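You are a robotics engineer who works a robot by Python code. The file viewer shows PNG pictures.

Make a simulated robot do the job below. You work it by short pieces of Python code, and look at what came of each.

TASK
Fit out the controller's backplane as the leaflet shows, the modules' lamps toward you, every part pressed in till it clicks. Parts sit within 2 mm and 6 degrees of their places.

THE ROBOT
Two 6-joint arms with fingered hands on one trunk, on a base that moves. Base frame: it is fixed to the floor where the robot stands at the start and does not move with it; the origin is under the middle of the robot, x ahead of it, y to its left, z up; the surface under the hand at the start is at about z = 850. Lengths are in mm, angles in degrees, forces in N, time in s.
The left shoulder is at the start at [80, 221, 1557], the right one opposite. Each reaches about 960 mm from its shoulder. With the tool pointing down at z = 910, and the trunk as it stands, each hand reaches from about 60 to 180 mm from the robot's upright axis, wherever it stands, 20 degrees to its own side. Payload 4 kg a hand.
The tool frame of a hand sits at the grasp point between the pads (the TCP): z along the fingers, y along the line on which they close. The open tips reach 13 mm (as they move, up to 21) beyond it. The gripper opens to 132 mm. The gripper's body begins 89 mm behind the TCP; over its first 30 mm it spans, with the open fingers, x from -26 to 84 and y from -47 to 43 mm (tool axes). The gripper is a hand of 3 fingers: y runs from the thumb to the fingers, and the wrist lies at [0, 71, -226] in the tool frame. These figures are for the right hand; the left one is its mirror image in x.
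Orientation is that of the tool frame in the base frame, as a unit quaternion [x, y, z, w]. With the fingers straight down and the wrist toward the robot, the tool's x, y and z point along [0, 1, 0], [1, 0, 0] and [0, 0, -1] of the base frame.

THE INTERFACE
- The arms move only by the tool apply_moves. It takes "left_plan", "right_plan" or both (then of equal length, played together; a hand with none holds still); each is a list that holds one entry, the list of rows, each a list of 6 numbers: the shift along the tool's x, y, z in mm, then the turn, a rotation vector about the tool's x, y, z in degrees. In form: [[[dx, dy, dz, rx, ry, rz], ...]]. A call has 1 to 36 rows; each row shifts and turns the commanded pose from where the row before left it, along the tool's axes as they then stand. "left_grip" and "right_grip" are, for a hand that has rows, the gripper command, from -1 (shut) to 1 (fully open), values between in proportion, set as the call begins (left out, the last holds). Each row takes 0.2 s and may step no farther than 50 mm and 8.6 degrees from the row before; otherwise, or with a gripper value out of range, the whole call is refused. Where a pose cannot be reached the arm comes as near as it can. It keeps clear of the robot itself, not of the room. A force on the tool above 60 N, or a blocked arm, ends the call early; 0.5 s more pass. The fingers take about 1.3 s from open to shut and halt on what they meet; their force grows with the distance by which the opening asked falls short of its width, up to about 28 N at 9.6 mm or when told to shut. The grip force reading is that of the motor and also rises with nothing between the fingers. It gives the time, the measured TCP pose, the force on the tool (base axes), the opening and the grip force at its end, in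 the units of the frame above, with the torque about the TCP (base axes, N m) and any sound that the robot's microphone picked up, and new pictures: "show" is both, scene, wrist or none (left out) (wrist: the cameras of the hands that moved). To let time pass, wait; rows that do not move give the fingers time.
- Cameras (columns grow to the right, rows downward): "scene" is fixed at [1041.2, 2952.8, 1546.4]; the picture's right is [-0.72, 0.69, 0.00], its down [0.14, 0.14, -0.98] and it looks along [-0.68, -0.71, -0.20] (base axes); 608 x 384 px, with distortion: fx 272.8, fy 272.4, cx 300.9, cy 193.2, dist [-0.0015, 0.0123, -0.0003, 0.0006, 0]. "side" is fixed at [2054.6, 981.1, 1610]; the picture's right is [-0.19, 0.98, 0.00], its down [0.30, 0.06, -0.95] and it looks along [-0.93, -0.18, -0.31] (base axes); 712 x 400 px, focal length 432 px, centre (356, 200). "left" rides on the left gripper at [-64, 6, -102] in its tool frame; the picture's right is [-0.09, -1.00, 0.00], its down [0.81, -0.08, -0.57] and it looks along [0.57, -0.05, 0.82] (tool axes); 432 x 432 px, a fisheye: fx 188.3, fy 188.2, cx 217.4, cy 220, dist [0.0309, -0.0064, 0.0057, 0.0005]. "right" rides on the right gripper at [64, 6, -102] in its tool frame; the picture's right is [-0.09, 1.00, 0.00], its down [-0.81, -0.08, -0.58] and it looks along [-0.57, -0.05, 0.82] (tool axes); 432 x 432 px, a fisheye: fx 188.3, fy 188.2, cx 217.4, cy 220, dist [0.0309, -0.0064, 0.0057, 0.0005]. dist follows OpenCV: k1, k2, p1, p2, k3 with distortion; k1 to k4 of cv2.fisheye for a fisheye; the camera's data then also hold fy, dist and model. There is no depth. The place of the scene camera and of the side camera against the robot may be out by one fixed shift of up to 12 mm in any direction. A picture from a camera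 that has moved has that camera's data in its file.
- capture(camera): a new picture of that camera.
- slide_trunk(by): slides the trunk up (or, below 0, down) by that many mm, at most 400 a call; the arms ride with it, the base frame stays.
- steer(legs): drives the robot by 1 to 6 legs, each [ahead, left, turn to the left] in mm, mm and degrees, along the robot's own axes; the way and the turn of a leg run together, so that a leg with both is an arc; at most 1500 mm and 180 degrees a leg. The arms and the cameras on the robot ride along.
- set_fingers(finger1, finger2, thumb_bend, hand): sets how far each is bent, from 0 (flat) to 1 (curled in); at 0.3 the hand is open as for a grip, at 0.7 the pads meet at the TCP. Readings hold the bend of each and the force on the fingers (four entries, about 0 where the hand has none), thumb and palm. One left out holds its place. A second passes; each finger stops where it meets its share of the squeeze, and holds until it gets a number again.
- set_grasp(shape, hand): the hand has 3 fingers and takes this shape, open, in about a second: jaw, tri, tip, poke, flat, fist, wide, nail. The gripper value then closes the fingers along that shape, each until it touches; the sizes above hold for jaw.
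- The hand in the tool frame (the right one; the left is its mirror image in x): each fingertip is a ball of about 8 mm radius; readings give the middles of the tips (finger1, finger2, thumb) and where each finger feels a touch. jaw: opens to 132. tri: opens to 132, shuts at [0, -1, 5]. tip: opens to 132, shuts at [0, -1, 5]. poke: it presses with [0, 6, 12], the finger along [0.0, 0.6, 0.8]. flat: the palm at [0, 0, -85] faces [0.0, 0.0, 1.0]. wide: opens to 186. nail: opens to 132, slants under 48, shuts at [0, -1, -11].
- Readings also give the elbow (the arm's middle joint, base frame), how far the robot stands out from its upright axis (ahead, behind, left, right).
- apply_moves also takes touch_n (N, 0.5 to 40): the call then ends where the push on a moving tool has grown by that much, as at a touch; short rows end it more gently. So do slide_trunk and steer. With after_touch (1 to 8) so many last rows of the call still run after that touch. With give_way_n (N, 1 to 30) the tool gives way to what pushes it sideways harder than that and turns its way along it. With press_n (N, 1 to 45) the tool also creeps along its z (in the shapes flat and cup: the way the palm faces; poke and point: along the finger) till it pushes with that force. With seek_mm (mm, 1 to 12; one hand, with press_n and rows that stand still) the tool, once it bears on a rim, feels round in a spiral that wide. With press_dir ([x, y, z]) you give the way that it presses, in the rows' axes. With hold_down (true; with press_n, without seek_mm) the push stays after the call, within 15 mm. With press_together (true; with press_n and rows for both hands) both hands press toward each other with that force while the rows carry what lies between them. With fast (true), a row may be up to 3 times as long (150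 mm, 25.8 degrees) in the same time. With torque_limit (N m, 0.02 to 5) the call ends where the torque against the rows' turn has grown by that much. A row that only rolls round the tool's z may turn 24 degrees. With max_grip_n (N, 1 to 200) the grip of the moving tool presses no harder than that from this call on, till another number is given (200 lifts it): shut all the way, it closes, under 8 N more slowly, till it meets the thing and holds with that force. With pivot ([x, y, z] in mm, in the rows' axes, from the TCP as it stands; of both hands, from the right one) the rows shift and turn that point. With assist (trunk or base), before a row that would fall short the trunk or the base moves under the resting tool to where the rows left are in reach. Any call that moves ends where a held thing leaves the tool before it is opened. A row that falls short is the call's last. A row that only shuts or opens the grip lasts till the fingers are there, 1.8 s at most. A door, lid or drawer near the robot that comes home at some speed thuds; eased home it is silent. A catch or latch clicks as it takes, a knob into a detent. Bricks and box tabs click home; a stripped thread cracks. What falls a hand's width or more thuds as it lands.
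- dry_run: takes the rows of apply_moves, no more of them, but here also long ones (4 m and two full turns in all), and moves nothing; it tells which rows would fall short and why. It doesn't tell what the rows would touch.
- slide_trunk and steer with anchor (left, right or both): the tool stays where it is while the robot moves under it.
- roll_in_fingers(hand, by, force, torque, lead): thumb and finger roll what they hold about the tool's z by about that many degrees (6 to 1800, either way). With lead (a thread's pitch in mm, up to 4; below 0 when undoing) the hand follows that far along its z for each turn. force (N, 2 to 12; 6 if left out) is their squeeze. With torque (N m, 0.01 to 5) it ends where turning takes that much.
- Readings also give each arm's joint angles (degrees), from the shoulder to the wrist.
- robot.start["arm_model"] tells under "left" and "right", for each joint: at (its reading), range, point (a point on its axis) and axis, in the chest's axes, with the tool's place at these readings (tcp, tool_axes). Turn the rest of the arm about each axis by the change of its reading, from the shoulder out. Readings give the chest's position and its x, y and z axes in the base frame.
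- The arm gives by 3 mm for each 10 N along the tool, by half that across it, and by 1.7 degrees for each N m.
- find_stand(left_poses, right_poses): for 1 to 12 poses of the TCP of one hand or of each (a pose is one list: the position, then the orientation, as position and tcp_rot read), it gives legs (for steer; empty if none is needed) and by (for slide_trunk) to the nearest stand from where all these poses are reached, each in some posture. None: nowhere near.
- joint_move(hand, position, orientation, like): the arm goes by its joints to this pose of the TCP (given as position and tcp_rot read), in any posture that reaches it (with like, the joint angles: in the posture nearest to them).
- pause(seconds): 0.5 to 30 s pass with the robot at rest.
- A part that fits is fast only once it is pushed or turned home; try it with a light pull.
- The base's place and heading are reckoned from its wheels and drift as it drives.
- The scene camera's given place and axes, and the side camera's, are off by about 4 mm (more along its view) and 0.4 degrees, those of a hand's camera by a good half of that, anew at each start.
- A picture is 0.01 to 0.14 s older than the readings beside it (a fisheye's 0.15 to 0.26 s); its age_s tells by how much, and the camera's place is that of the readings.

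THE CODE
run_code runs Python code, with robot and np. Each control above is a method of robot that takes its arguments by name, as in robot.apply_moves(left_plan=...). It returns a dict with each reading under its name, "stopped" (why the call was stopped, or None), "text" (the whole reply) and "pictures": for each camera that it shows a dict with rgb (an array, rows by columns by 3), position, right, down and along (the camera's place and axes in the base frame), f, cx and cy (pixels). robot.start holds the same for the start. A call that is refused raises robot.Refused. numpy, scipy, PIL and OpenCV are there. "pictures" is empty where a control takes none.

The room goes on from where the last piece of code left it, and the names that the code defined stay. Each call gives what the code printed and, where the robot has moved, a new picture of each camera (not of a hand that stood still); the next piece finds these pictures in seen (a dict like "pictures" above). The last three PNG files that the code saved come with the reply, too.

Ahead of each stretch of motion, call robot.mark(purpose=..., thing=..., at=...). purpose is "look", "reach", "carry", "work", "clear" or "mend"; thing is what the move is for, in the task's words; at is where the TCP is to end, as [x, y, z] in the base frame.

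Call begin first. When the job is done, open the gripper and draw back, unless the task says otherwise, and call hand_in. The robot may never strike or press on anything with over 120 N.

Request:
begin()

```text
The code runs in /workdir/runs/start0.
clock: 0.0
left_position: [600.2, 220.7, 941.5]
left_tcp_rot: [0.707, 0.707, 0.001, 0.0]
left_force: [-0.1, 0.8, 0.1]
left_wrist_torque: [-0.01, -0.04, 0.01]
left_grip_width: 132.1
left_gripper_force: 0.1
left_shape: jaw
left_bend: [0.3, 0.3, 0.3]
left_finger forces: [0.0, 0.0, 0.1, 0.0, 0.0, 0.0]
left_fingertips: [[-11.9, 73.8, 5.3], [11.8, 74.3, 6.2], [-0.5, -75.5, 3.6]]
left_joint angles: [0.0, 38.7, 0.0, 37.4, 0.0, -115.9, 0.0]
left_elbow: [346.3, 221.4, 1288.5]
right_position: [584.0, -92.3, 942.1]
right_tcp_rot: [0.707, 0.707, 0.0, 0.0]
right_force: [0.0, 0.2, -0.3]
right_wrist_torque: [-0.02, 0.0, 0.01]
right_grip_width: 132.0
right_gripper_force: 0.2
right_shape: jaw
right_bend: [0.3, 0.3, 0.3]
right_finger forces: [0.0, 0.0, 0.1, 0.0, 0.1, 0.0]
right_fingertips: [[12.6, 74.9, 5.4], [-12.0, 74.6, 4.5], [-0.2, -75.1, 4.2]]
right_joint angles: [-12.7, 38.1, 0.0, 38.8, 9.0, -115.7, 13.7]
right_elbow: [334.4, -164.3, 1286.0]
trunk travel left (down, up): [-810.0, 30.0]
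robot x, y, heading: [0.8, 1.0, -0.1]
stands out: [726.0, 290.0, 293.0, 306.0]
chest position: [5.6, 0.6, 1556.2]
chest axes: [[1.0, 0.0, -0.0035], [0.0, 1.0, -0.0003], [0.0035, 0.0003, 1.0]]
at 0 s; pictures: scene, right, left, side
```

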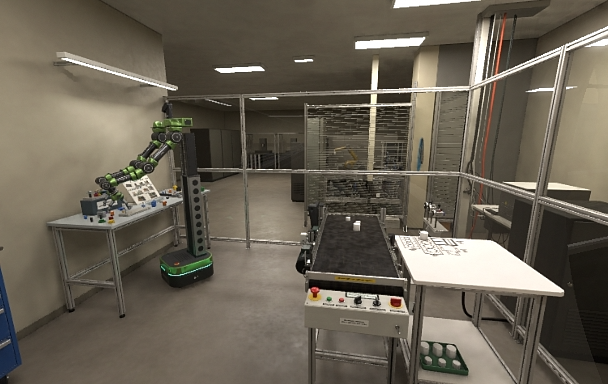

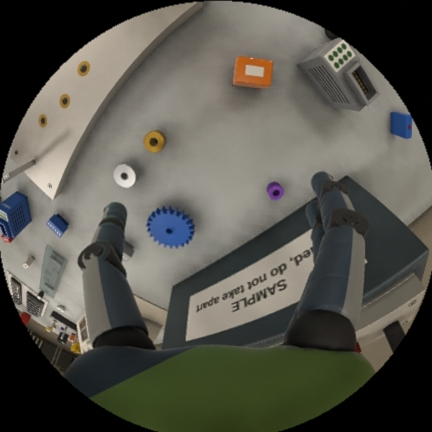

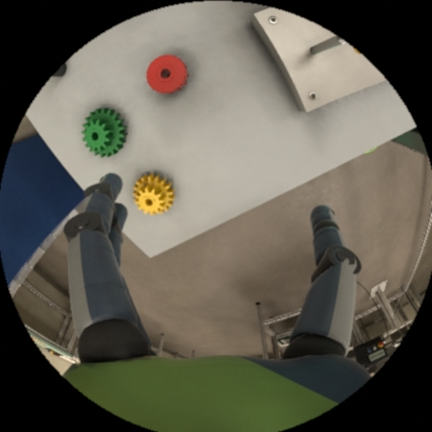

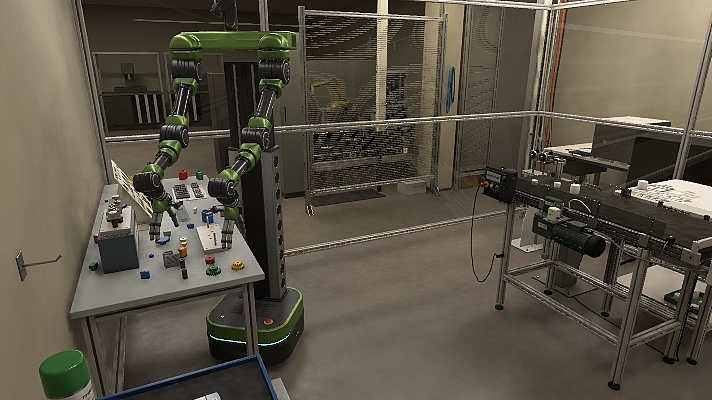

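```python
from PIL import Image
import cv2, os
print(os.getcwd())
print(robot.start.keys())
P=robot.start['pictures']
for k,v in P.items():
    print(k,{a:(b if a!='rgb' else b.shape) for a,b in v.items()})
def save(img,name,box=None,s=3):
    im=Image.fromarray(img)
    if box: im=im.crop(box)
    im=im.resize((int(im.width*s),int(im.height*s)),Image.LANCZOS); im.save(name)
save(P['side']['rgb'],'a.png',(60,130,290,330),5)
save(P['scene']['rgb'],'b.png',(40,140,220,250),6)
save(P['right']['rgb'],'c.png',None,2.5)
print(robot.start['arm_model'])
```

```text
/workdir/runs/start0
dict_keys(['stopped', 'text', 'clock', 'left_position', 'left_tcp_rot', 'left_force', 'left_wrist_torque', 'left_grip_width', 'left_gripper_force', 'left_shape', 'left_bend', 'left_finger forces', 'left_fingertips', 'left_joint angles', 'left_elbow', 'right_position', 'right_tcp_rot', 'right_force', 'right_wrist_torque', 'right_grip_width', 'right_gripper_force', 'right_shape', 'right_bend', 'right_finger forces', 'right_fingertips', 'right_joint angles', 'right_elbow', 'trunk travel left (down, up)', 'robot x, y, heading', 'stands out', 'chest position', 'chest axes', 'pictures', 'arm_model'])
scene {'position': array([1041.2, 2952.8, 1546.4]), 'right': array([-0.7213,  0.6926,  0.    ]), 'down': array([ 0.1379,  0.1436, -0.98  ]), 'along': array([-0.6788, -0.7069, -0.1991]), 'f': 272.8, 'cx': 300.9, 'cy': 193.2, 'fy': 272.4, 'dist': array([-0.0015,  0.0123, -0.0003,  0.0006,  0.    ]), 'model': 'radial', 'age_s': 0.04, 'rgb': (384, 608, 3)}
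right {'position': array([ 588.9,  -28.9, 1045.5]), 'right': array([ 9.956e-01, -9.390e-02,  4.000e-04]), 'down': array([-0.077 , -0.8134,  0.5766]), 'along': array([-0.0537, -0.5741, -0.817 ]), 'f': 188.3, 'cx': 217.4, 'cy': 220.0, 'fy': 188.2, 'dist': array([ 0.0309, -0.0064,  0.0057,  0.0005]), 'model': 'fisheye', 'age_s': 0.252, 'rgb': (432, 432, 3)}
left {'position': array([ 606.3,  156.8, 1043.9]), 'right': array([-9.958e-01, -9.160e-02, -2.000e-04]), 'down': array([-0.0752,  0.8151,  0.5744]), 'along': array([-0.0524,  0.572 , -0.8186]), 'f': 188.3, 'cx': 217.4, 'cy': 220.0, 'fy': 188.2, 'dist': array([ 0.0309, -0.0064,  0.0057,  0.0005]), 'model': 'fisheye', 'age_s': 0.187, 'rgb': (432, 432, 3)}
side {'position': array([2054.6,  981.1, 1610. ]), 'right': array([-0.1945,  0.9809,  0.    ]), 'down': array([ 0.3038,  0.0603, -0.9508]), 'along': array([-0.9327, -0.185 , -0.3097]), 'f': 431.9, 'cx': 356.0, 'cy': 200.0, 'age_s': 0.045, 'rgb': (400, 712, 3)}
{'left': {'at': [0.0, 38.74, 0.0, 37.35, -0.01, -115.92, -0.01], 'range': [[-107.0, 107.0], [-66.0, 124.0], [0.0, 0.0], [2.0, 147.0], [-164.0, 164.0], [-115.0, 115.0], [-172.0, 172.0]], 'point': [[74.2, 220.3, 104.1], [74.5, 220.3, 0.5], [145.2, 220.3, -87.0], [339.7, 220.4, -267.3], [437.1, 220.4, -330.1], [663.0, 220.4, -385.2], [618.4, 220.5, -439.1]], 'axis': [[-0.0035, -0.0003, 1.0], [0.0, -1.0, -0.0003], [0.0, 0.0, 0.0], [0.0, -1.0, -0.0003], [-0.9715, -0.0001, 0.2369], [0.0, -1.0, -0.0004], [0.6377, -0.0003, 0.7703]], 'slides': [False, False, False, False, False, False, False], 'tcp': [593.8, 220.5, -611.3], 'tool_axes': [[0.0001, 1.0, 0.0003], [1.0, -0.0001, 0.0066], [0.0066, 0.0003, -1.0]]}, 'right': {'at': [-12.68, 38.05, 0.0, 38.75, 8.98, -115.7, 13.71], 'range': [[-107.0, 107.0], [-66.0, 124.0], [0.0, 0.0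], [2.0, 147.0], [-164.0, 164.0], [-115.0, 115.0], [-172.0, 172.0]], 'point': [[74.2, -221.4, 103.9], [74.5, -221.3, 0.3], [142.5, -206.1, -88.0], [330.1, -164.0, -270.6], [425.9, -142.5, -332.2], [647.0, -92.8, -384.5], [602.3, -92.7, -438.4]], 'axis': [[0.0035, 0.0003, -1.0], [0.2195, -0.9756, 0.0005], [0.0, 0.0, 0.0], [0.2195, -0.9756, 0.0005], [0.9507, 0.2137, -0.2248], [0.1826, -0.9714, -0.1516], [-0.6383, 0.0001, -0.7698]], 'slides': [False, False, False, False, False, False, False], 'tcp': [577.6, -92.7, -610.5], 'tool_axes': [[-0.0001, 1.0, 0.0003], [1.0, 0.0001, 0.0058], [0.0058, 0.0003, -1.0]]}}
at 0 s; pictures: a.png, b.png, c.png
```

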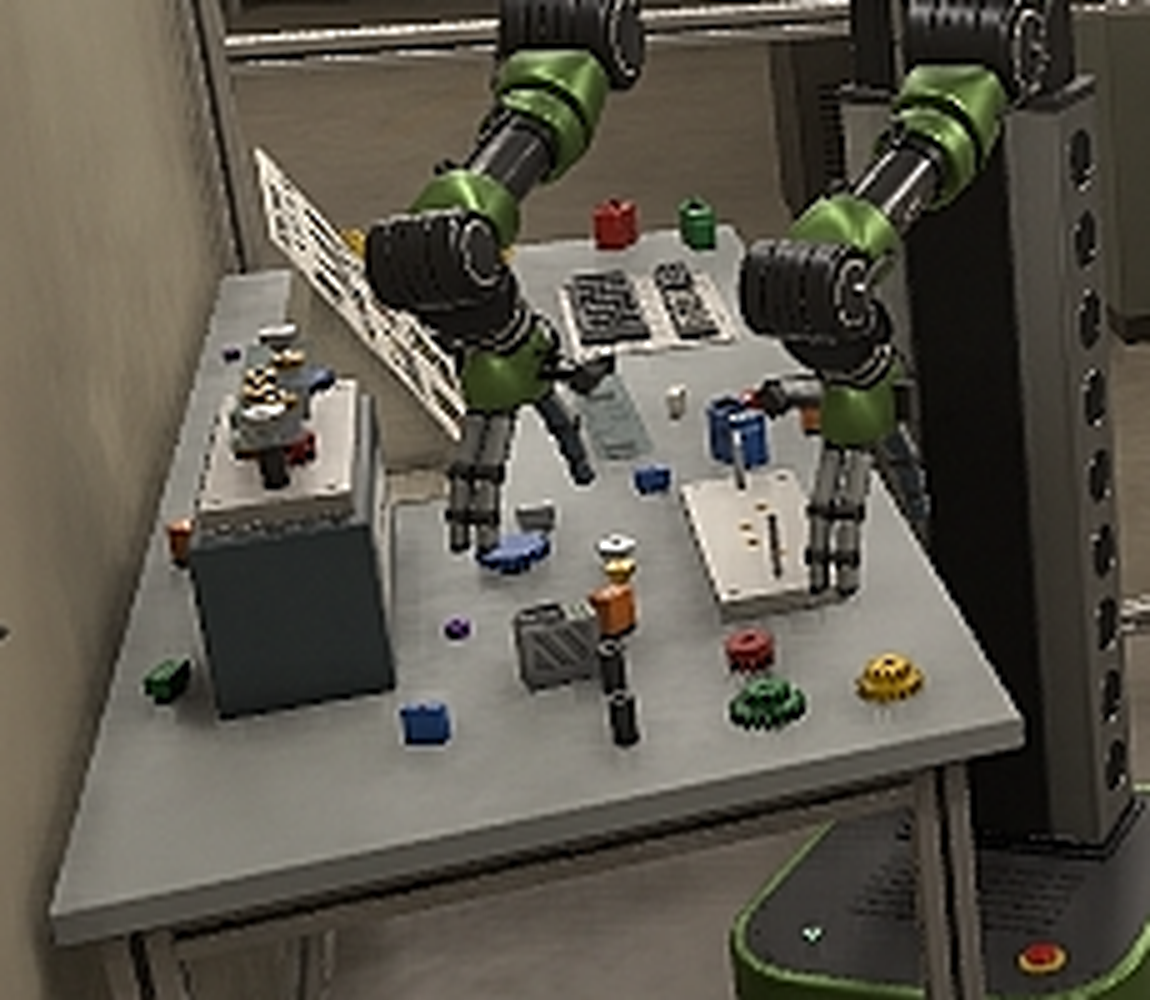

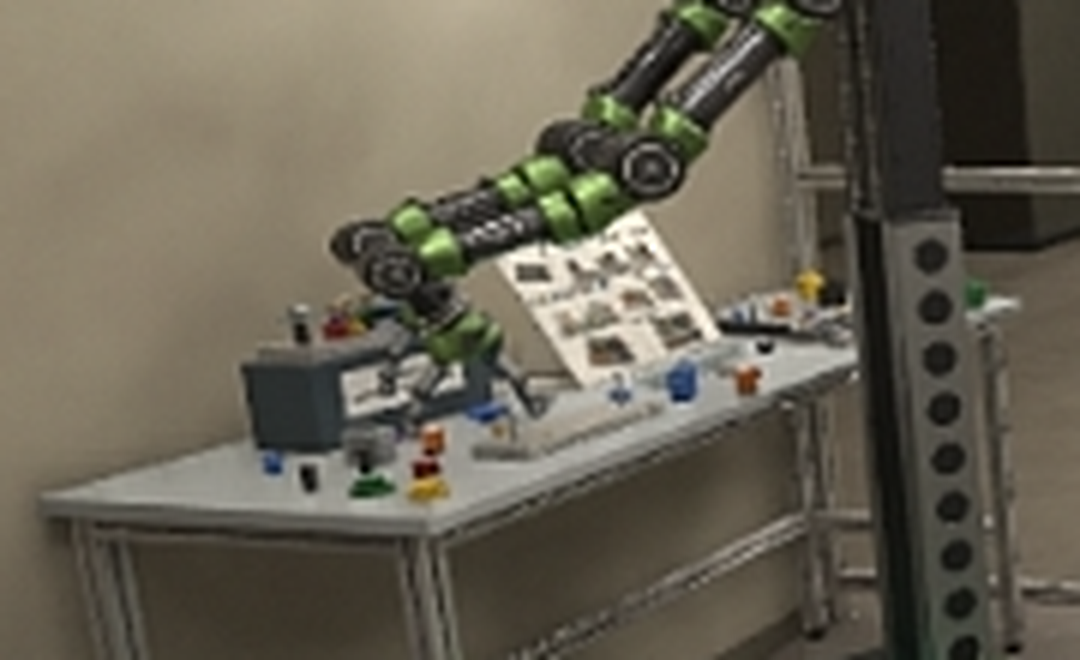

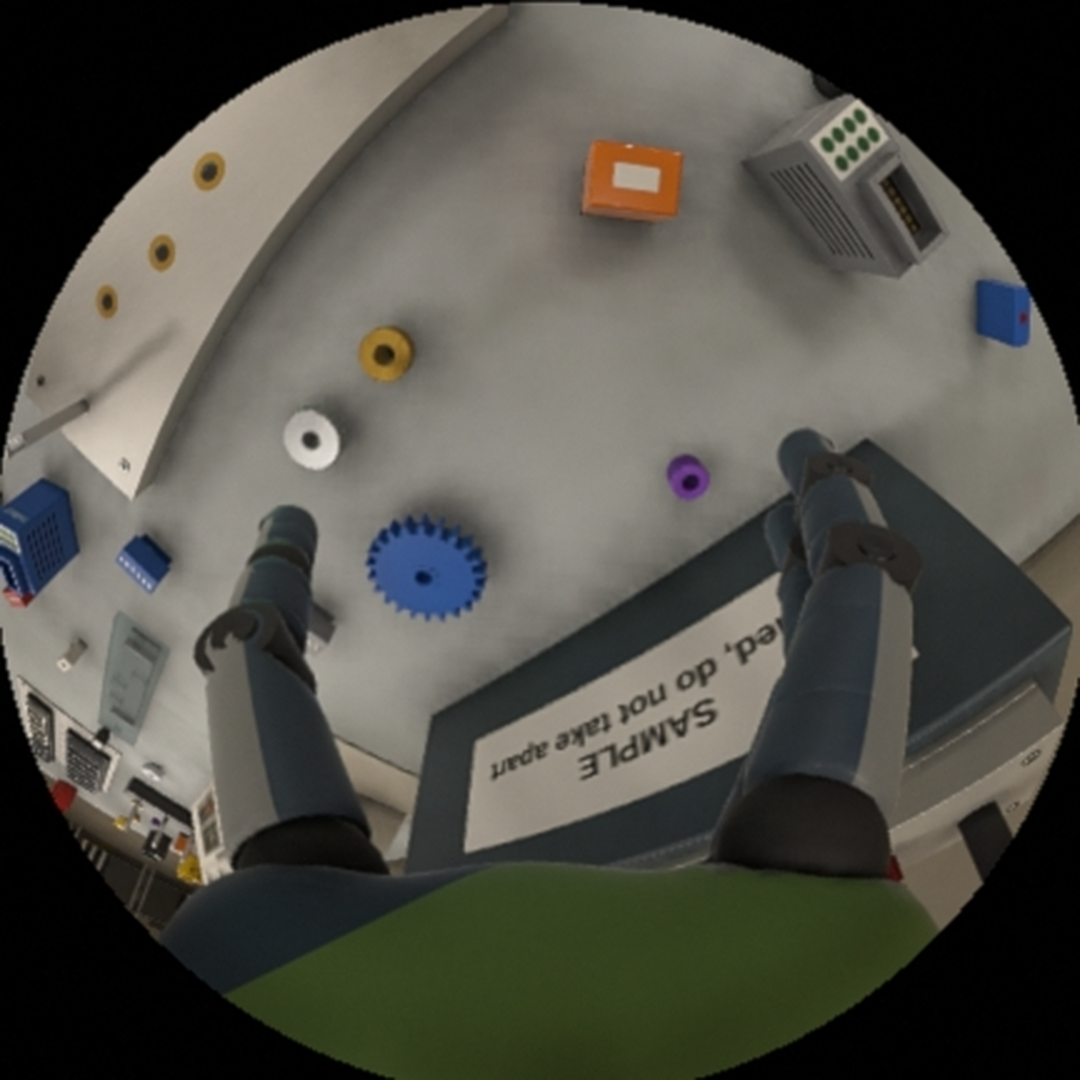

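```python
from scipy.spatial.transform import Rotation as Rot
def camR(c): 
    R=np.array([c['right'],c['down'],c['along']],float)
    U,_,Vt=np.linalg.svd(R); return U@Vt
def proj(c,X):
    X=np.asarray(X,float); sh=X.shape[:-1]
    p=(X.reshape(-1,3)-c['position'])@camR(c).T
    fx=c['f'];fy=c.get('fy',fx)
    if c.get('model')=='fisheye':
        r=np.hypot(p[:,0],p[:,1]); th=np.arctan2(r,p[:,2]); k=c['dist']
        td=th*(1+k[0]*th**2+k[1]*th**4+k[2]*th**6+k[3]*th**8)
        s=td/np.maximum(r,1e-9)
        u=np.stack([fx*p[:,0]*s+c['cx'],fy*p[:,1]*s+c['cy']],-1)
        u[th>1.5]=-1000
    else:
        x=p[:,0]/p[:,2];y=p[:,1]/p[:,2]
        if 'dist' in c:
            k1,k2,p1,p2,k3=c['dist'];r2=x*x+y*y;g=1+k1*r2+k2*r2**2+k3*r2**3
            x,y=x*g+2*p1*x*y+p2*(r2+2*x*x),y*g+p1*(r2+2*y*y)+2*p2*x*y
        u=np.stack([fx*x+c['cx'],fy*y+c['cy']],-1)
        u[p[:,2]<=0]=-1000
    return u.reshape(sh+(2,))
def ray(c,uv):
    uv=np.asarray(uv,float).reshape(-1,2)
    fx=c['f'];fy=c.get('fy',fx)
    x=(uv[:,0]-c['cx'])/fx;y=(uv[:,1]-c['cy'])/fy
    if c.get('model')=='fisheye':
        td=np.hypot(x,y);th=td.copy();k=c['dist']
        for i in range(30): th=td/(1+k[0]*th**2+k[1]*th**4+k[2]*th**6+k[3]*th**8)
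        s=np.sin(th)/np.maximum(td,1e-9)
        d=np.stack([x*s,y*s,np.cos(th)],-1)
    else:
        if 'dist' in c:
            q=cv2.undistortPoints(np.stack([x,y],-1)[:,None,:],np.eye(3),np.array(c['dist']))[:,0]
            x,y=q[:,0],q[:,1]
        d=np.stack([x,y,np.ones_like(x)],-1); d/=np.linalg.norm(d,axis=1)[:,None]
    return d@camR(c)
def onz(c,uv,z=850):
    d=ray(c,uv); t=(z-c['position'][2])/d[:,2]
    return np.squeeze(c['position']+d*t[:,None])
def tri(obs):
    A=np.zeros((3,3));b=np.zeros(3);L=[]
    for c,uv in obs:
        d=ray(c,uv)[0];M=np.eye(3)-np.outer(d,d);A+=M;b+=M@c['position'];L.append((M,c['position']))
    X=np.linalg.solve(A,b)
    return X,[round(float(np.linalg.norm(M@(X-p))),2) for M,p in L]
def plane_img(c,o,ex,ey,w,h,interp=cv2.INTER_CUBIC):
    jj,ii=np.meshgrid(np.arange(w),np.arange(h))
    X=np.asarray(o,float)+jj[...,None]*np.asarray(ex,float)+ii[...,None]*np.asarray(ey,float)
    u=proj(c,X).astype(np.float32)
    return cv2.remap(c['rgb'],u[...,0],u[...,1],interp)
def top(c,x0,x1,y0,y1,z=850,s=1.,grid=100):
    # picture up=+x, left=+y
    im=plane_img(c,[x1,y1,z],[0,-1/s,0],[-1/s,0,0],int((y1-y0)*s),int((x1-x0)*s)).copy()
    if grid:
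        for x in np.arange(np.ceil(x0/grid)*grid,x1,grid):
            r=int((x1-x)*s);cv2.line(im,(0,r),(10,r),(255,255,0),1);cv2.putText(im,str(int(x)),(12,r+4),0,.4,(255,255,0),1)
            for y in np.arange(np.ceil(y0/grid)*grid,y1,grid):
                cv2.drawMarker(im,(int((y1-y)*s),r),(255,255,0),cv2.MARKER_CROSS,5,1)
        for y in np.arange(np.ceil(y0/grid)*grid,y1,grid):
            q=int((y1-y)*s);cv2.putText(im,str(int(y)),(q-12,12),0,.4,(255,255,0),1)
    return im
np.set_printoptions(precision=2,suppress=True)
S0={k:dict(v) for k,v in P.items()}
Image.fromarray(top(S0['side'],-700,1200,-1400,500,s=.6)).save('a.png')
Image.fromarray(top(S0['right'],-400,900,-1200,200,s=.8)).save('b.png')
for n,uv in dict(FR=(1022,718),BR=(52,915),BL=(222,277),FL=(735,228)).items():
    print(n,onz(S0['side'],(60+uv[0]/5-.5,130+uv[1]/5-.5)))
save(P['side']['rgb'],'c.png',(100,150,240,240),9)
```

```text
FR [698.54 361.12 850.  ]
BR [1066.52 -135.64  850.  ]
BL [ -226.21 -1106.97   850.  ]
FL [-577.64 -593.07  850.  ]
at 0 s; pictures: a.png, b.png, c.png
```

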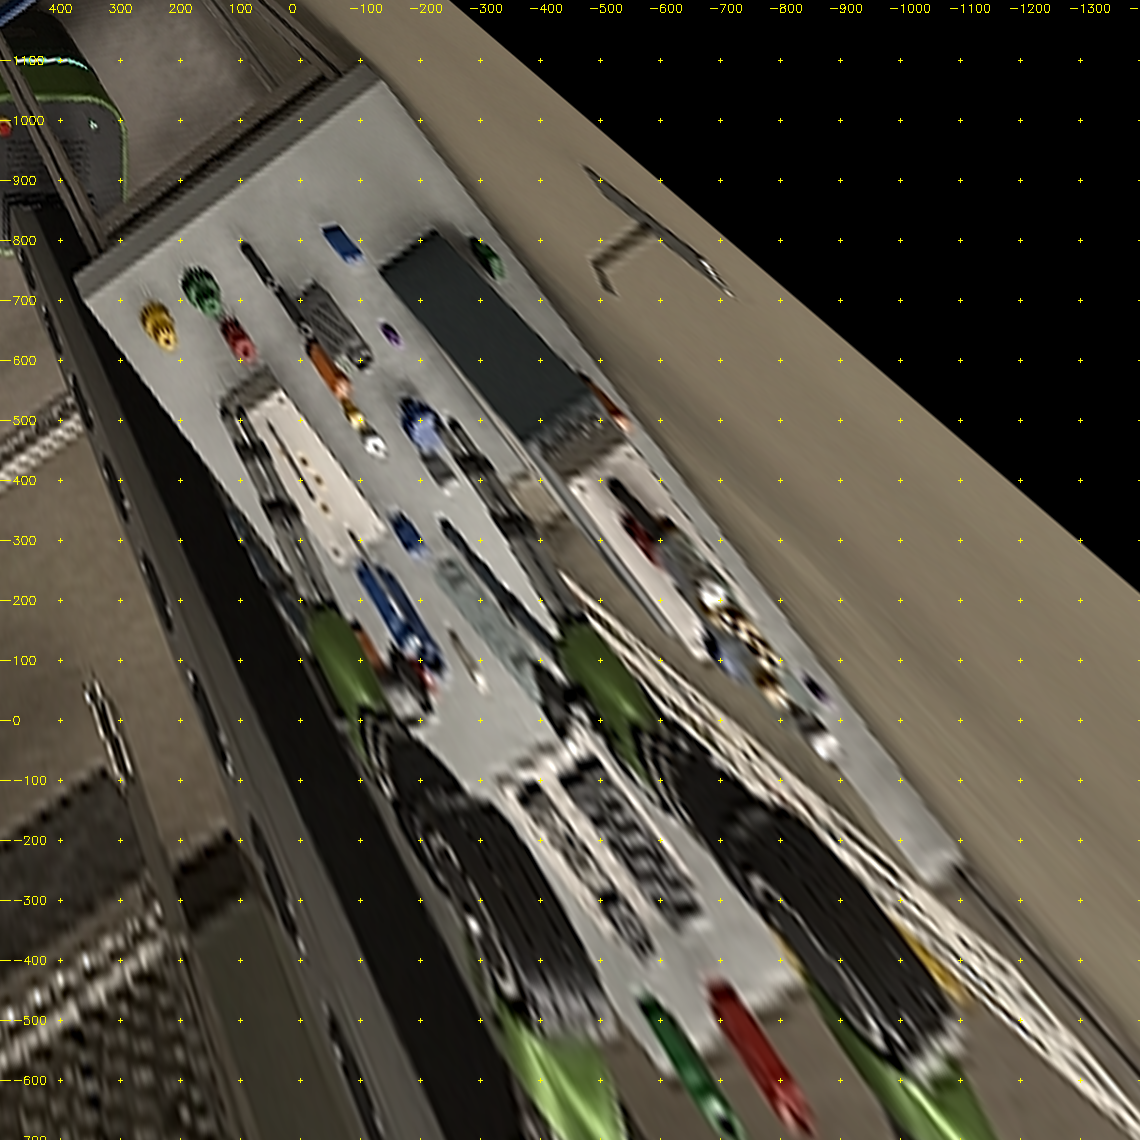

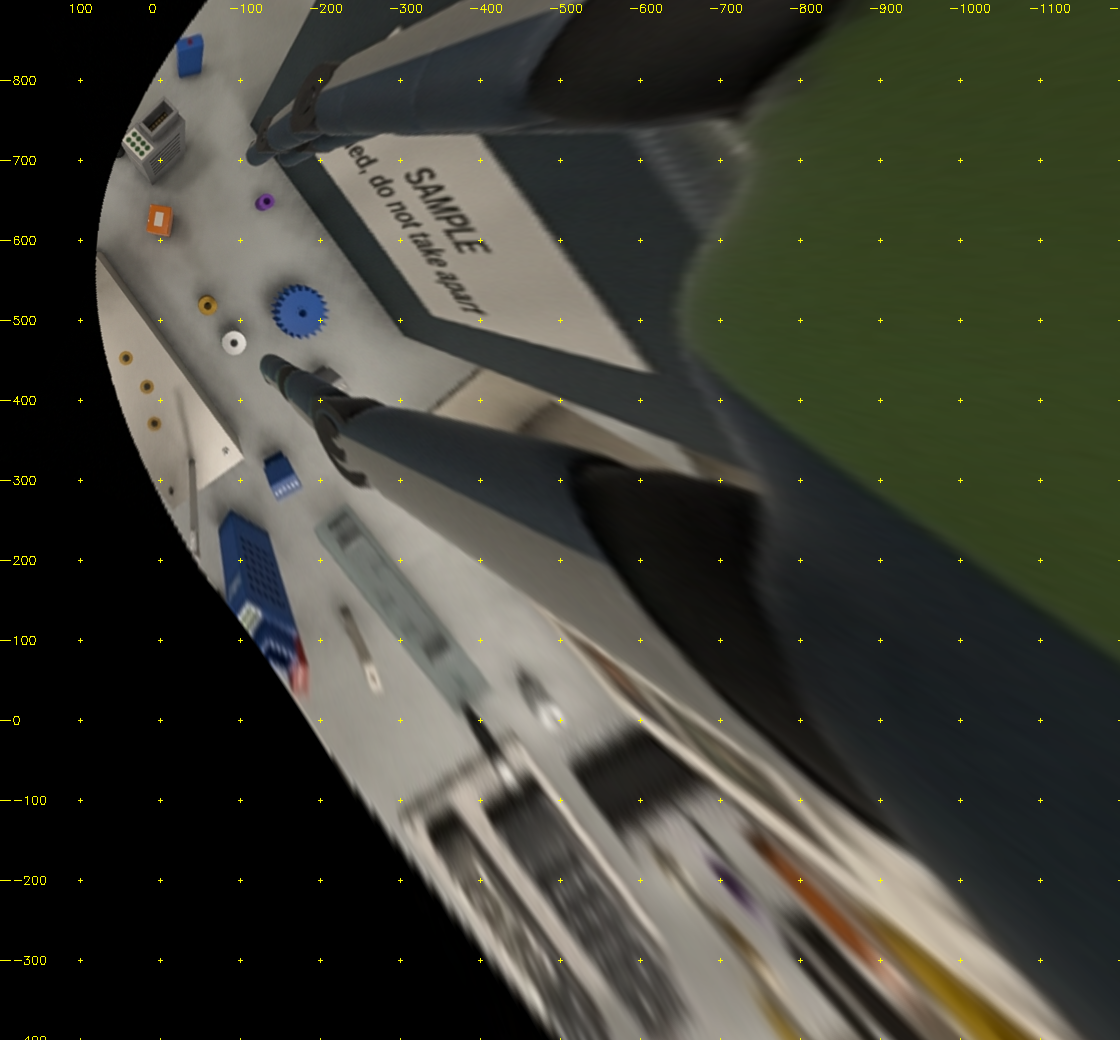

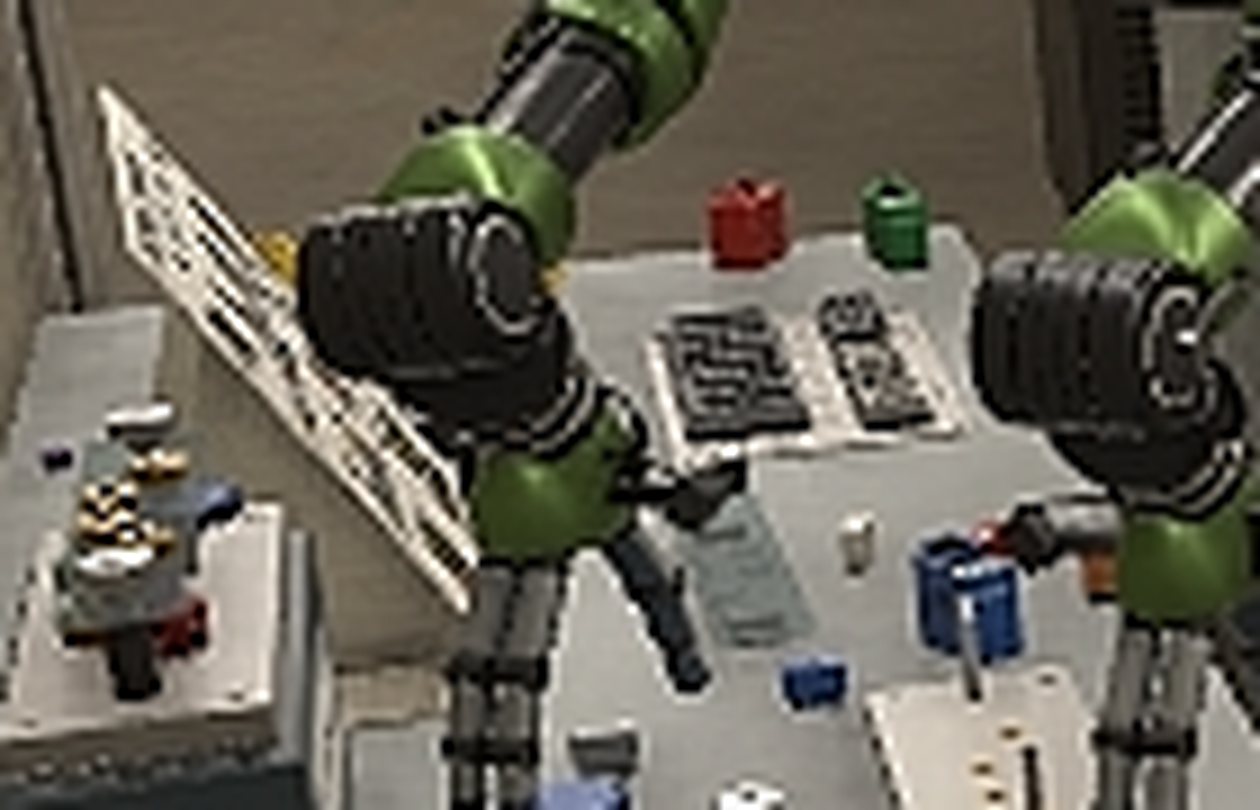

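```python
from scipy.optimize import least_squares
AM=robot.start['arm_model']
def fk(hand,q,full=False):
    m=AM[hand];R=np.eye(3);t=np.zeros(3);pts=[]
    for i in range(7):
        a=np.array(m['axis'][i]);p=np.array(m['point'][i])
        pts.append(R@p+t)
        if np.linalg.norm(a)<.5: continue
        Ri=Rot.from_rotvec(a/np.linalg.norm(a)*np.radians(q[i]-m['at'][i])).as_matrix()
        t=R@(p-Ri@p)+t;R=R@Ri
    T=np.array(m['tool_axes']).T
    U,_,Vt=np.linalg.svd(T);T=U@Vt
    if full: return R@np.array(m['tcp'])+t,R@T,np.array(pts)
    return R@np.array(m['tcp'])+t,R@T
IDX=[0,1,3,4,5,6]
def ik(hand,p,R,q0):
    m=AM[hand];lo=np.array([m['range'][i][0] for i in IDX])-1.0;hi=np.array([m['range'][i][1] for i in IDX])+1.0
    def f(x):
        q=np.zeros(7);q[IDX]=x;pp,RR=fk(hand,q)
        return np.r_[pp-p,Rot.from_matrix(RR@R.T).as_rotvec()*300]
    s=least_squares(f,np.clip(np.array(q0,float)[IDX],lo+.01,hi-.01),bounds=(lo,hi),xtol=1e-5,ftol=1e-6,max_nfev=60)
    q=np.zeros(7);q[IDX]=s.x
    return q,float(np.linalg.norm(s.fun))
def Rdown(yaw):  # yaw: direction of tool y in the xy-plane
    a=np.radians(yaw);y=np.array([np.cos(a),np.sin(a),0]);z=np.array([0,0,-1.]);return np.c_[np.cross(y,z),y,z]
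q0=robot.start['right_joint angles']
for dz in (-615,-675):
  for x in (300,400,500,600):
    for y in (-100,-220):
        q=np.array(q0);out=[]
        for yaw in (0,30,60,90,120,150,180):
            q,e=ik('right',np.array([x,y,dz]),Rdown(yaw),q);out.append((yaw,int(e),q[[4,5,6]].round().astype(int).tolist()))
        print(dz,x,y,out)
        q=np.array(q0);out=[]
        for yaw in (0,-30,-60,-90,-120,-150,-180):
            q,e=ik('right',np.array([x,y,dz]),Rdown(yaw),q);out.append((yaw,int(e),q[[4,5,6]].round().astype(int).tolist()))
        print('      ',out)
```

```text
-615 300 -100 [(0, 58, [18, -116, 31]), (30, 74, [-1, -116, -2]), (60, 54, [-20, -116, -34]), (90, 7, [-33, -116, -59]), (120, 0, [-39, -101, -81]), (150, 0, [-39, -81, -103]), (180, 0, [-28, -59, -134])]
       [(0, 58, [18, -116, 31]), (-30, 12, [32, -116, 57]), (-60, 0, [39, -103, 79]), (-90, 0, [39, -83, 101]), (-120, 0, [30, -61, 130]), (-150, 6, [5, -49, 173]), (-180, 90, [14, -43, 173])]
-615 300 -220 [(0, 70, [0, -116, 0]), (30, 53, [-18, -116, -32]), (60, 10, [-32, -116, -56]), (90, 0, [-39, -103, -77]), (120, 0, [-39, -82, -99]), (150, 0, [-30, -59, -128]), (180, 8, [-5, -46, -173])]
       [(0, 70, [0, -116, 0]), (-30, 52, [19, -116, 33]), (-60, 9, [32, -116, 57]), (-90, 0, [39, -102, 78]), (-120, 0, [39, -82, 99]), (-150, 0, [30, -59, 129]), (-180, 9, [5, -46, 173])]
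-615 400 -100 [(0, 66, [14, -116, 23]), (30, 74, [-6, -116, -11]), (60, 42, [-25, -116, -42]), (90, 0, [-37, -112, -68]), (120, 0, [-40, -95, -91]), (150, 0, [-35, -75, -116]), (180, 0, [-19, -58, -149])]
       [(0, 66, [14, -116, 23]), (-30, 23, [30, -116, 52]), (-60, 0, [39, -106, 77]), (-90, 0, [39, -88, 99]), (-120, 0, [31, -68, 126]), (-150, 0, [9, -54, 165]), (-180, 87, [12, -49, 173])]
-615 400 -220 [(0, 77, [0, -116, 0]), (30, 58, [-19, -116, -33]), (60, 7, [-34, -116, -60]), (90, 0, [-40, -101, -83]), (120, 0, [-38, -82, -106]), (150, 0, [-27, -62, -136]), (180, 14, [-6, -52, -173])]
       [(0, 77, [0, -116, 0]), (-30, 57, [20, -116, 33]), (-60, 6, [34, -116, 60]), (-90, 0, [40, -101, 83]), (-120, 0, [38, -81, 106]), (-150, 0, [26, -62, 137]), (-180, 15, [6, -52, 173])]
-615 500 -100 [(0, 43, [10, -116, 16]), (30, 43, [-9, -116, -14]), (60, 14, [-27, -116, -45]), (90, 0, [-37, -106, -71]), (120, 0, [-40, -89, -95]), (150, 0, [-33, -70, -122]), (180, 0, [-14, -56, -157])]
       [(0, 43, [10, -116, 16]), (-30, 11, [28, -116, 47]), (-60, 0, [38, -105, 73]), (-90, 0, [40, -88, 97]), (-120, 0, [32, -69, 124]), (-150, 0, [13, -56, 160]), (-180, 82, [11, -51, 173])]
-615 500 -220 [(0, 55, [0, -116, 0]), (30, 39, [-19, -116, -31]), (60, 0, [-34, -114, -60]), (90, 0, [-40, -98, -84]), (120, 0, [-38, -80, -109]), (150, 0, [-25, -62, -139]), (180, 18, [-6, -54, -173])]
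       [(0, 55, [0, -116, 0]), (-30, 39, [19, -116, 32]), (-60, 0, [34, -114, 60]), (-90, 0, [40, -98, 84]), (-120, 0, [38, -79, 109]), (-150, 0, [25, -62, 139]), (-180, 19, [6, -54, 173])]
-615 600 -100 [(0, 1, [8, -103, 11]), (30, 0, [-10, -102, -14]), (60, 8, [-25, -90, -34]), (90, 29, [-38, -79, -55]), (120, 54, [-47, -64, -74]), (150, 79, [-48, -45, -98]), (180, 95, [-26, -26, -144])]
       [(0, 1, [8, -103, 11]), (-30, 6, [24, -91, 32]), (-60, 26, [37, -81, 52]), (-90, 51, [46, -66, 72]), (-120, 76, [49, -48, 95]), (-150, 94, [32, -28, 135]), (-180, 111, [13, -20, 173])]
-615 600 -220 [(0, 0, [0, -113, 0]), (30, 0, [-18, -111, -28]), (60, 0, [-32, -104, -55]), (90, 0, [-40, -91, -81]), (120, 0, [-38, -75, -107]), (150, 0, [-25, -59, -138]), (180, 19, [-6, -51, -173])]
       [(0, 0, [0, -113, 0]), (-30, 0, [18, -111, 28]), (-60, 0, [32, -104, 55]), (-90, 0, [40, -91, 81]), (-120, 0, [38, -74, 107]), (-150, 0, [25, -59, 139]), (-180, 20, [6, -51, 173])]
-675 300 -100 [(0, 20, [17, -116, 27]), (30, 34, [-1, -116, -2]), (60, 16, [-18, -116, -29]), (90, 0, [-31, -109, -53]), (120, 0, [-39, -93, -75]), (150, 0, [-40, -73, -97]), (180, 0, [-31, -51, -128])]
       [(0, 20, [17, -116, 27]), (-30, 0, [30, -111, 51]), (-60, 0, [38, -95, 72]), (-90, 0, [40, -75, 94]), (-120, 0, [33, -53, 124]), (-150, 4, [5, -39, 173]), (-180, 86, [15, -34, 173])]
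-675 300 -220 [(0, 32, [0, -116, 0]), (30, 17, [-17, -116, -27]), (60, 0, [-30, -110, -50]), (90, 0, [-38, -95, -71]), (120, 0, [-41, -75, -93]), (150, 0, [-34, -52, -122]), (180, 6, [-5, -37, -173])]
       [(0, 32, [0, -116, 0]), (-30, 16, [17, -116, 27]), (-60, 0, [30, -110, 51]), (-90, 0, [38, -95, 72]), (-120, 0, [41, -74, 93]), (-150, 0, [33, -51, 123]), (-180, 8, [6, -37, 173])]
-675 400 -100 [(0, 21, [13, -116, 20]), (30, 27, [-6, -116, -9]), (60, 0, [-23, -116, -37]), (90, 0, [-35, -104, -62]), (120, 0, [-40, -87, -84]), (150, 0, [-38, -67, -109]), (180, 0, [-22, -48, -145])]
       [(0, 21, [13, -116, 20]), (-30, 0, [28, -112, 47]), (-60, 0, [37, -98, 70]), (-90, 0, [40, -80, 93]), (-120, 0, [34, -59, 120]), (-150, 0, [11, -44, 163]), (-180, 82, [13, -39, 173])]
-675 400 -220 [(0, 32, [0, -116, 0]), (30, 15, [-18, -116, -29]), (60, 0, [-31, -109, -54]), (90, 0, [-39, -93, -77]), (120, 0, [-40, -74, -100]), (150, 0, [-29, -53, -131]), (180, 11, [-6, -43, -173])]
       [(0, 32, [0, -116, 0]), (-30, 15, [18, -116, 29]), (-60, 0, [32, -109, 54]), (-90, 0, [39, -93, 77]), (-120, 0, [39, -74, 100]), (-150, 0, [29, -53, 131]), (-180, 13, [6, -43, 173])]
-675 500 -100 [(0, 0, [10, -114, 15]), (30, 0, [-8, -114, -13]), (60, 0, [-25, -109, -40]), (90, 0, [-36, -97, -65]), (120, 0, [-40, -81, -88]), (150, 0, [-36, -62, -115]), (180, 0, [-17, -47, -154])]
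       [(0, 0, [10, -114, 15]), (-30, 0, [26, -108, 41]), (-60, 0, [37, -96, 66]), (-90, 0, [40, -80, 90]), (-120, 0, [35, -61, 117]), (-150, 0, [15, -46, 157]), (-180, 76, [12, -41, 173])]
-675 500 -220 [(0, 3, [0, -116, 0]), (30, 0, [-18, -114, -28]), (60, 0, [-32, -105, -54]), (90, 0, [-39, -90, -77]), (120, 0, [-39, -72, -102]), (150, 0, [-28, -53, -133]), (180, 14, [-6, -44, -173])]
       [(0, 3, [0, -116, 0]), (-30, 0, [18, -114, 28]), (-60, 0, [32, -104, 54]), (-90, 0, [39, -90, 78]), (-120, 0, [39, -71, 102]), (-150, 0, [28, -53, 134]), (-180, 16, [6, -44, 173])]
-675 600 -100 [(0, 28, [7, -96, 10]), (30, 27, [-10, -95, -13]), (60, 16, [-25, -89, -35]), (90, 0, [-39, -73, -51]), (120, 23, [-50, -57, -69]), (150, 46, [-55, -38, -90]), (180, 61, [-37, -18, -132])]
       [(0, 28, [7, -96, 10]), (-30, 18, [24, -90, 32]), (-60, 0, [37, -79, 52]), (-90, 20, [49, -60, 66]), (-120, 44, [55, -41, 86]), (-150, 60, [43, -20, 123]), (-180, 78, [14, -11, 173])]
-675 600 -220 [(0, 20, [0, -97, 0]), (30, 15, [-17, -94, -22]), (60, 0, [-31, -85, -43]), (90, 18, [-44, -67, -58]), (120, 43, [-53, -50, -77]), (150, 63, [-53, -30, -102]), (180, 72, [-7, -13, -173])]
       [(0, 20, [0, -97, 0]), (-30, 15, [17, -94, 22]), (-60, 0, [31, -85, 43]), (-90, 18, [44, -67, 58]), (-120, 43, [53, -50, 77]), (-150, 63, [53, -30, 102]), (-180, 72, [7, -13, 173])]
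at 0 s; pictures: none, as the robot has not moved
```

```python
TH=-53.2
RT=Rot.from_euler('z',TH,degrees=True).as_matrix()   # T -> base
def B(p): return np.asarray(p,float)@RT.T
def T(p): return np.asarray(p,float)@RT
sd=lambda x,y:(100+x/9-.5,150+y/9-.5)
sa=lambda x,y:(60+x/5-.5,130+y/5-.5)
sc=lambda x,y:(40+x/6-.5,140+y/6-.5)
for n,(a,b) in dict(bn=(sd(468,612),sc(582,386)),tf=(sd(100,88),sc(640,212)),tn=(sd(128,248),sc(497,258)),bf=(sd(470,450),sc(722,338)),
   blue=(sa(738,435),sc(682,380)),green=(sa(698,225),sc(973,293)),grey=(sa(555,645),sc(368,445)),yel=(sa(355,243),sc(810,285)),
   FR=(sa(1022,718),sc(432,517)),BR=(sa(52,915),sc(42,495)),samp=(sa(265,410),sc(298,308))).items():
    X,e=tri([(S0['side'],a),(S0['scene'],b)]);print(n,X,T(X),e)
save(P['scene']['rgb'],'b.png',(30,80,260,330),4)
save(P['side']['rgb'],'a.png',(60,0,360,400),3)
```

```text
bn [ 326.83 -370.31  861.35] [492.3   39.88 861.35] [20.76, 20.76]
tf [ 117.24 -722.28 1107.12] [ 648.58 -338.78 1107.12] [1.7, 1.7]
tn [ 416.92 -460.43 1089.68] [ 618.43   58.04 1089.68] [14.21, 14.21]
bf [  28.38 -583.07  859.43] [ 483.88 -326.55  859.43] [6.65, 6.65]
blue [ 231.45 -130.62  874.23] [243.24 107.09 874.23] [2.79, 2.79]
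green [-507.9  -605.55  872.96] [ 180.63 -769.43  872.96] [1.37, 1.37]
grey [694.18 -25.97 871.43] [436.62 540.29 871.43] [0.2, 0.2]
yel [-273.45 -945.08  884.22] [ 592.95 -785.08  884.22] [6.33, 6.33]
FR [682.11 353.62 842.97] [125.44 758.02 842.97] [1.93, 1.93]
BR [1051.9  -151.58  841.08] [751.49 751.48 841.08] [1.92, 1.92]
samp [ 731.83 -214.57 1063.39] [ 610.19  457.47 1063.39] [2.59, 2.59]
at 0 s; pictures: b.png, a.png
```

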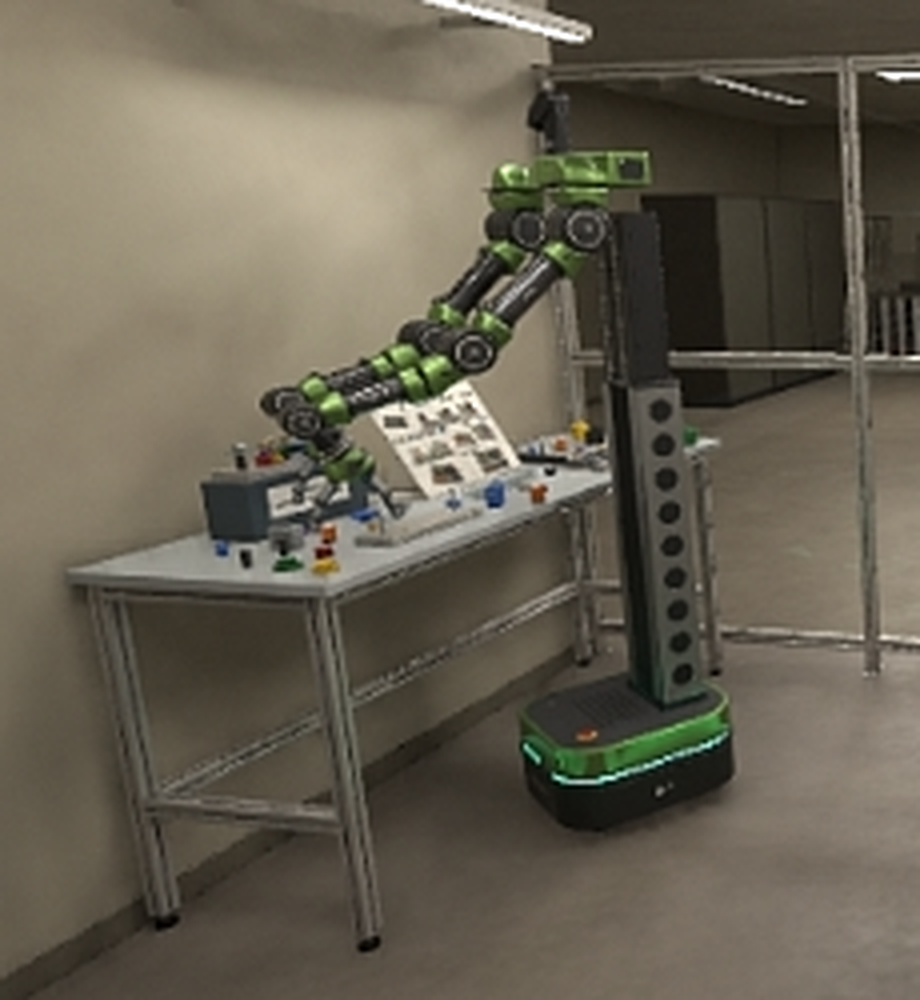

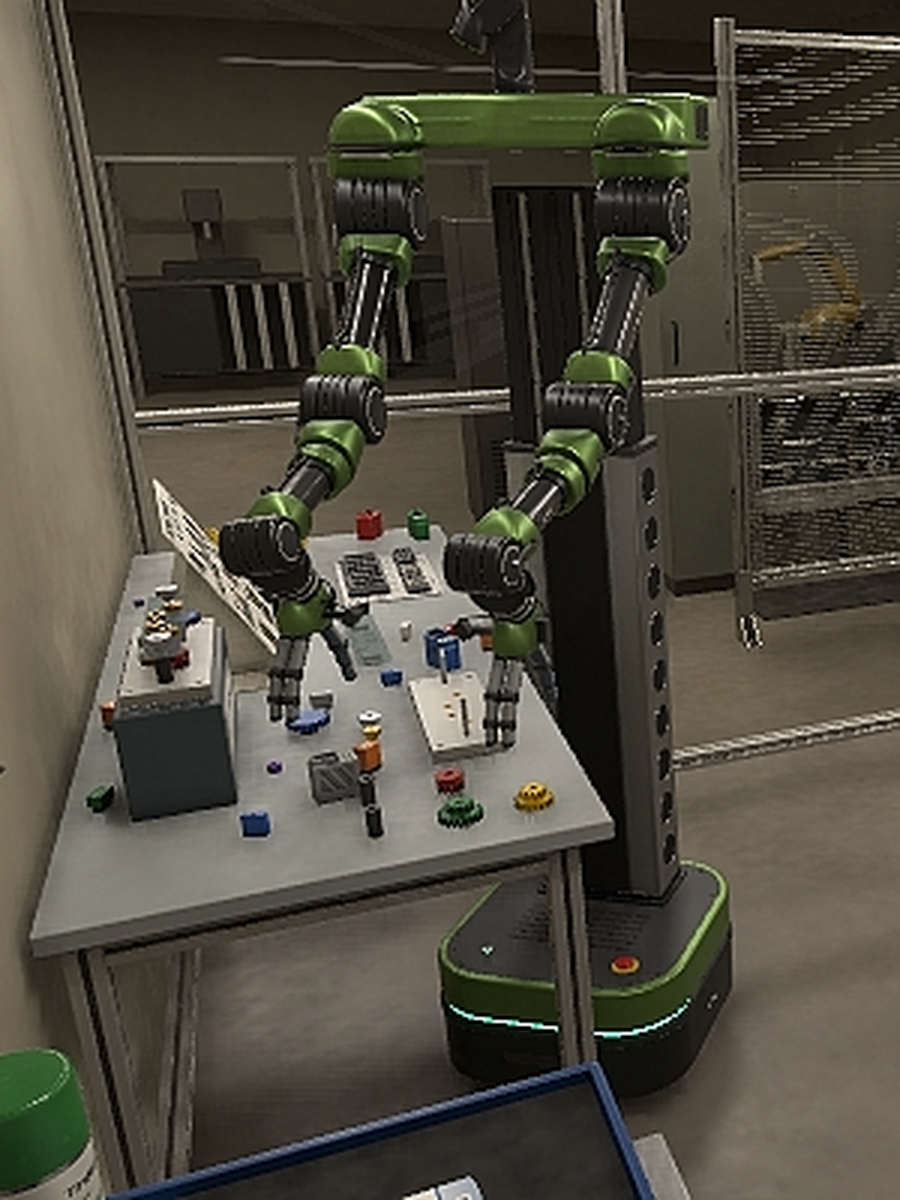

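```python
from scipy.spatial.transform import Slerp
ST=dict(robot.start)
LOG=[]
def upd(r,show=True):
    global ST
    ST=dict(ST);ST.update({k:v for k,v in r.items()});LOG.append({k:v for k,v in r.items() if k!='pictures'})
    if show: print(r['text'])
    return r
def pose(h): return np.array(ST[h+'_position'],float),Rot.from_quat(ST[h+'_tcp_rot']).as_matrix()
def poseT(h):
    p,R=pose(h);return T(p),RT.T@R
def rx(a): return Rot.from_euler('x',a,degrees=True).as_matrix()
def ry(a): return Rot.from_euler('y',a,degrees=True).as_matrix()
def rz(a): return Rot.from_euler('z',a,degrees=True).as_matrix()
def path(start,wps,step=40,astep=7.5,n=None,ease=True,blend=0):
    Ps=[start[0]]+[np.asarray(w[0],float) for w in wps];Rs=[start[1]]+[w[1] for w in wps]
    c=[max(np.linalg.norm(Ps[i+1]-Ps[i])/step,np.degrees(Rot.from_matrix(Rs[i].T@Rs[i+1]).magnitude())/astep,1e-3) for i in range(len(wps))]
    s=np.r_[0,np.cumsum(c)];L=s[-1]
    if n is None: n=max(1,int(np.ceil(L))+(1 if ease and L>1.5 else 0))
    w=np.ones(n)
    if ease and n>=3: w[0]=w[-1]=.5
    t=np.clip(np.cumsum(w)/w.sum()*L,0,L)
    sl=Slerp(s,Rot.from_matrix(Rs));Ps=np.array(Ps)
    def at(x): 
        x=np.clip(x,0,L);return np.array([np.interp(x,s,Ps[:,k]) for k in range(3)])
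    out=[]
    for x in t:
        b=min(blend,x,L-x)
        p=np.mean([at(x+d) for d in np.linspace(-b,b,9)],0) if b>0 else at(x)
        out.append((p,sl(x).as_matrix()))
    return out
def rows(start,poses):
    p,R=start;out=[]
    for q,Q in poses:
        out.append([float(v) for v in np.r_[R.T@(q-p),np.degrees(Rot.from_matrix(R.T@Q).as_rotvec())]]);p,R=q,Q
    return out
def plan(left=None,right=None,**k):
    W={h:w for h,w in (('left',left),('right',right)) if w}
    n=max(len(path(pose(h),w,**k)) for h,w in W.items())
    k=dict(k);k['n']=n
    return {h+'_plan':[rows(pose(h),path(pose(h),w,**k))] for h,w in W.items()}
def dry(pl): 
    r=robot.dry_run(**pl);print(r['text'])
def brief(r):
    print('t',r.get('clock'),'stopped',r['stopped'])
    for h in ('left','right'):
        if h+'_position' in r:
            p,R=poseT(h);print(h,'T',p,'yaw %.1f'%np.degrees(np.arctan2(R[1,1],R[0,1])),'z',R[:,2].round(3),'F',T(r[h+'_force']),'tq',T(r[h+'_wrist_torque']),'w',r[h+'_grip_width'],'g',r[h+'_gripper_force'])
pl=plan(left=[([590,221,985],rz(0)@Rdown(-12)),([440,200,1040],ry(-22)@Rdown(-90))],
        right=[([574,-95,985],Rdown(12)),([420,-170,1030],Rdown(90))],blend=1)
print(len(pl['left_plan'][0]));dry(pl)
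```

```text
14
left hand would fall short: row 1, 2, 3, 4, 5, 6, 7, 8, 9, 10, 11, 12, 13, 14 (row 1: joint 5 at its end (1 is at the shoulder); short by 13.0 mm and 3.0 degrees; another posture of the arm reaches the last pose; with assist the robot looks for a place from which the rows are in reach)
right hand would fall short: row 1, 2, 3, 4, 5, 6, 7, 8, 9, 10, 11, 12, 13, 14 (row 1: joint 5 at its end (1 is at the shoulder); short by 12.0 mm and 3.0 degrees; no clear posture reaches the last pose from here; it does with the base 71.0 mm ahead and 71.0 to the left; it does with the tool turned by [15.0, 0.0, 0.0] degrees about the base axes; with assist the robot looks for a place from which the rows are in reach)
left fingertips at the last pose, as now bent (base frame): [[429.0, 126.0, 1033.0], [452.0, 126.0, 1042.0], [440.0, 275.0, 1038.0]]
right fingertips at the last pose, as now bent (base frame): [[406.0, -96.0, 1027.0], [430.0, -96.0, 1027.0], [418.0, -245.0, 1028.0]]
at 0 s; pictures: scene, side
```

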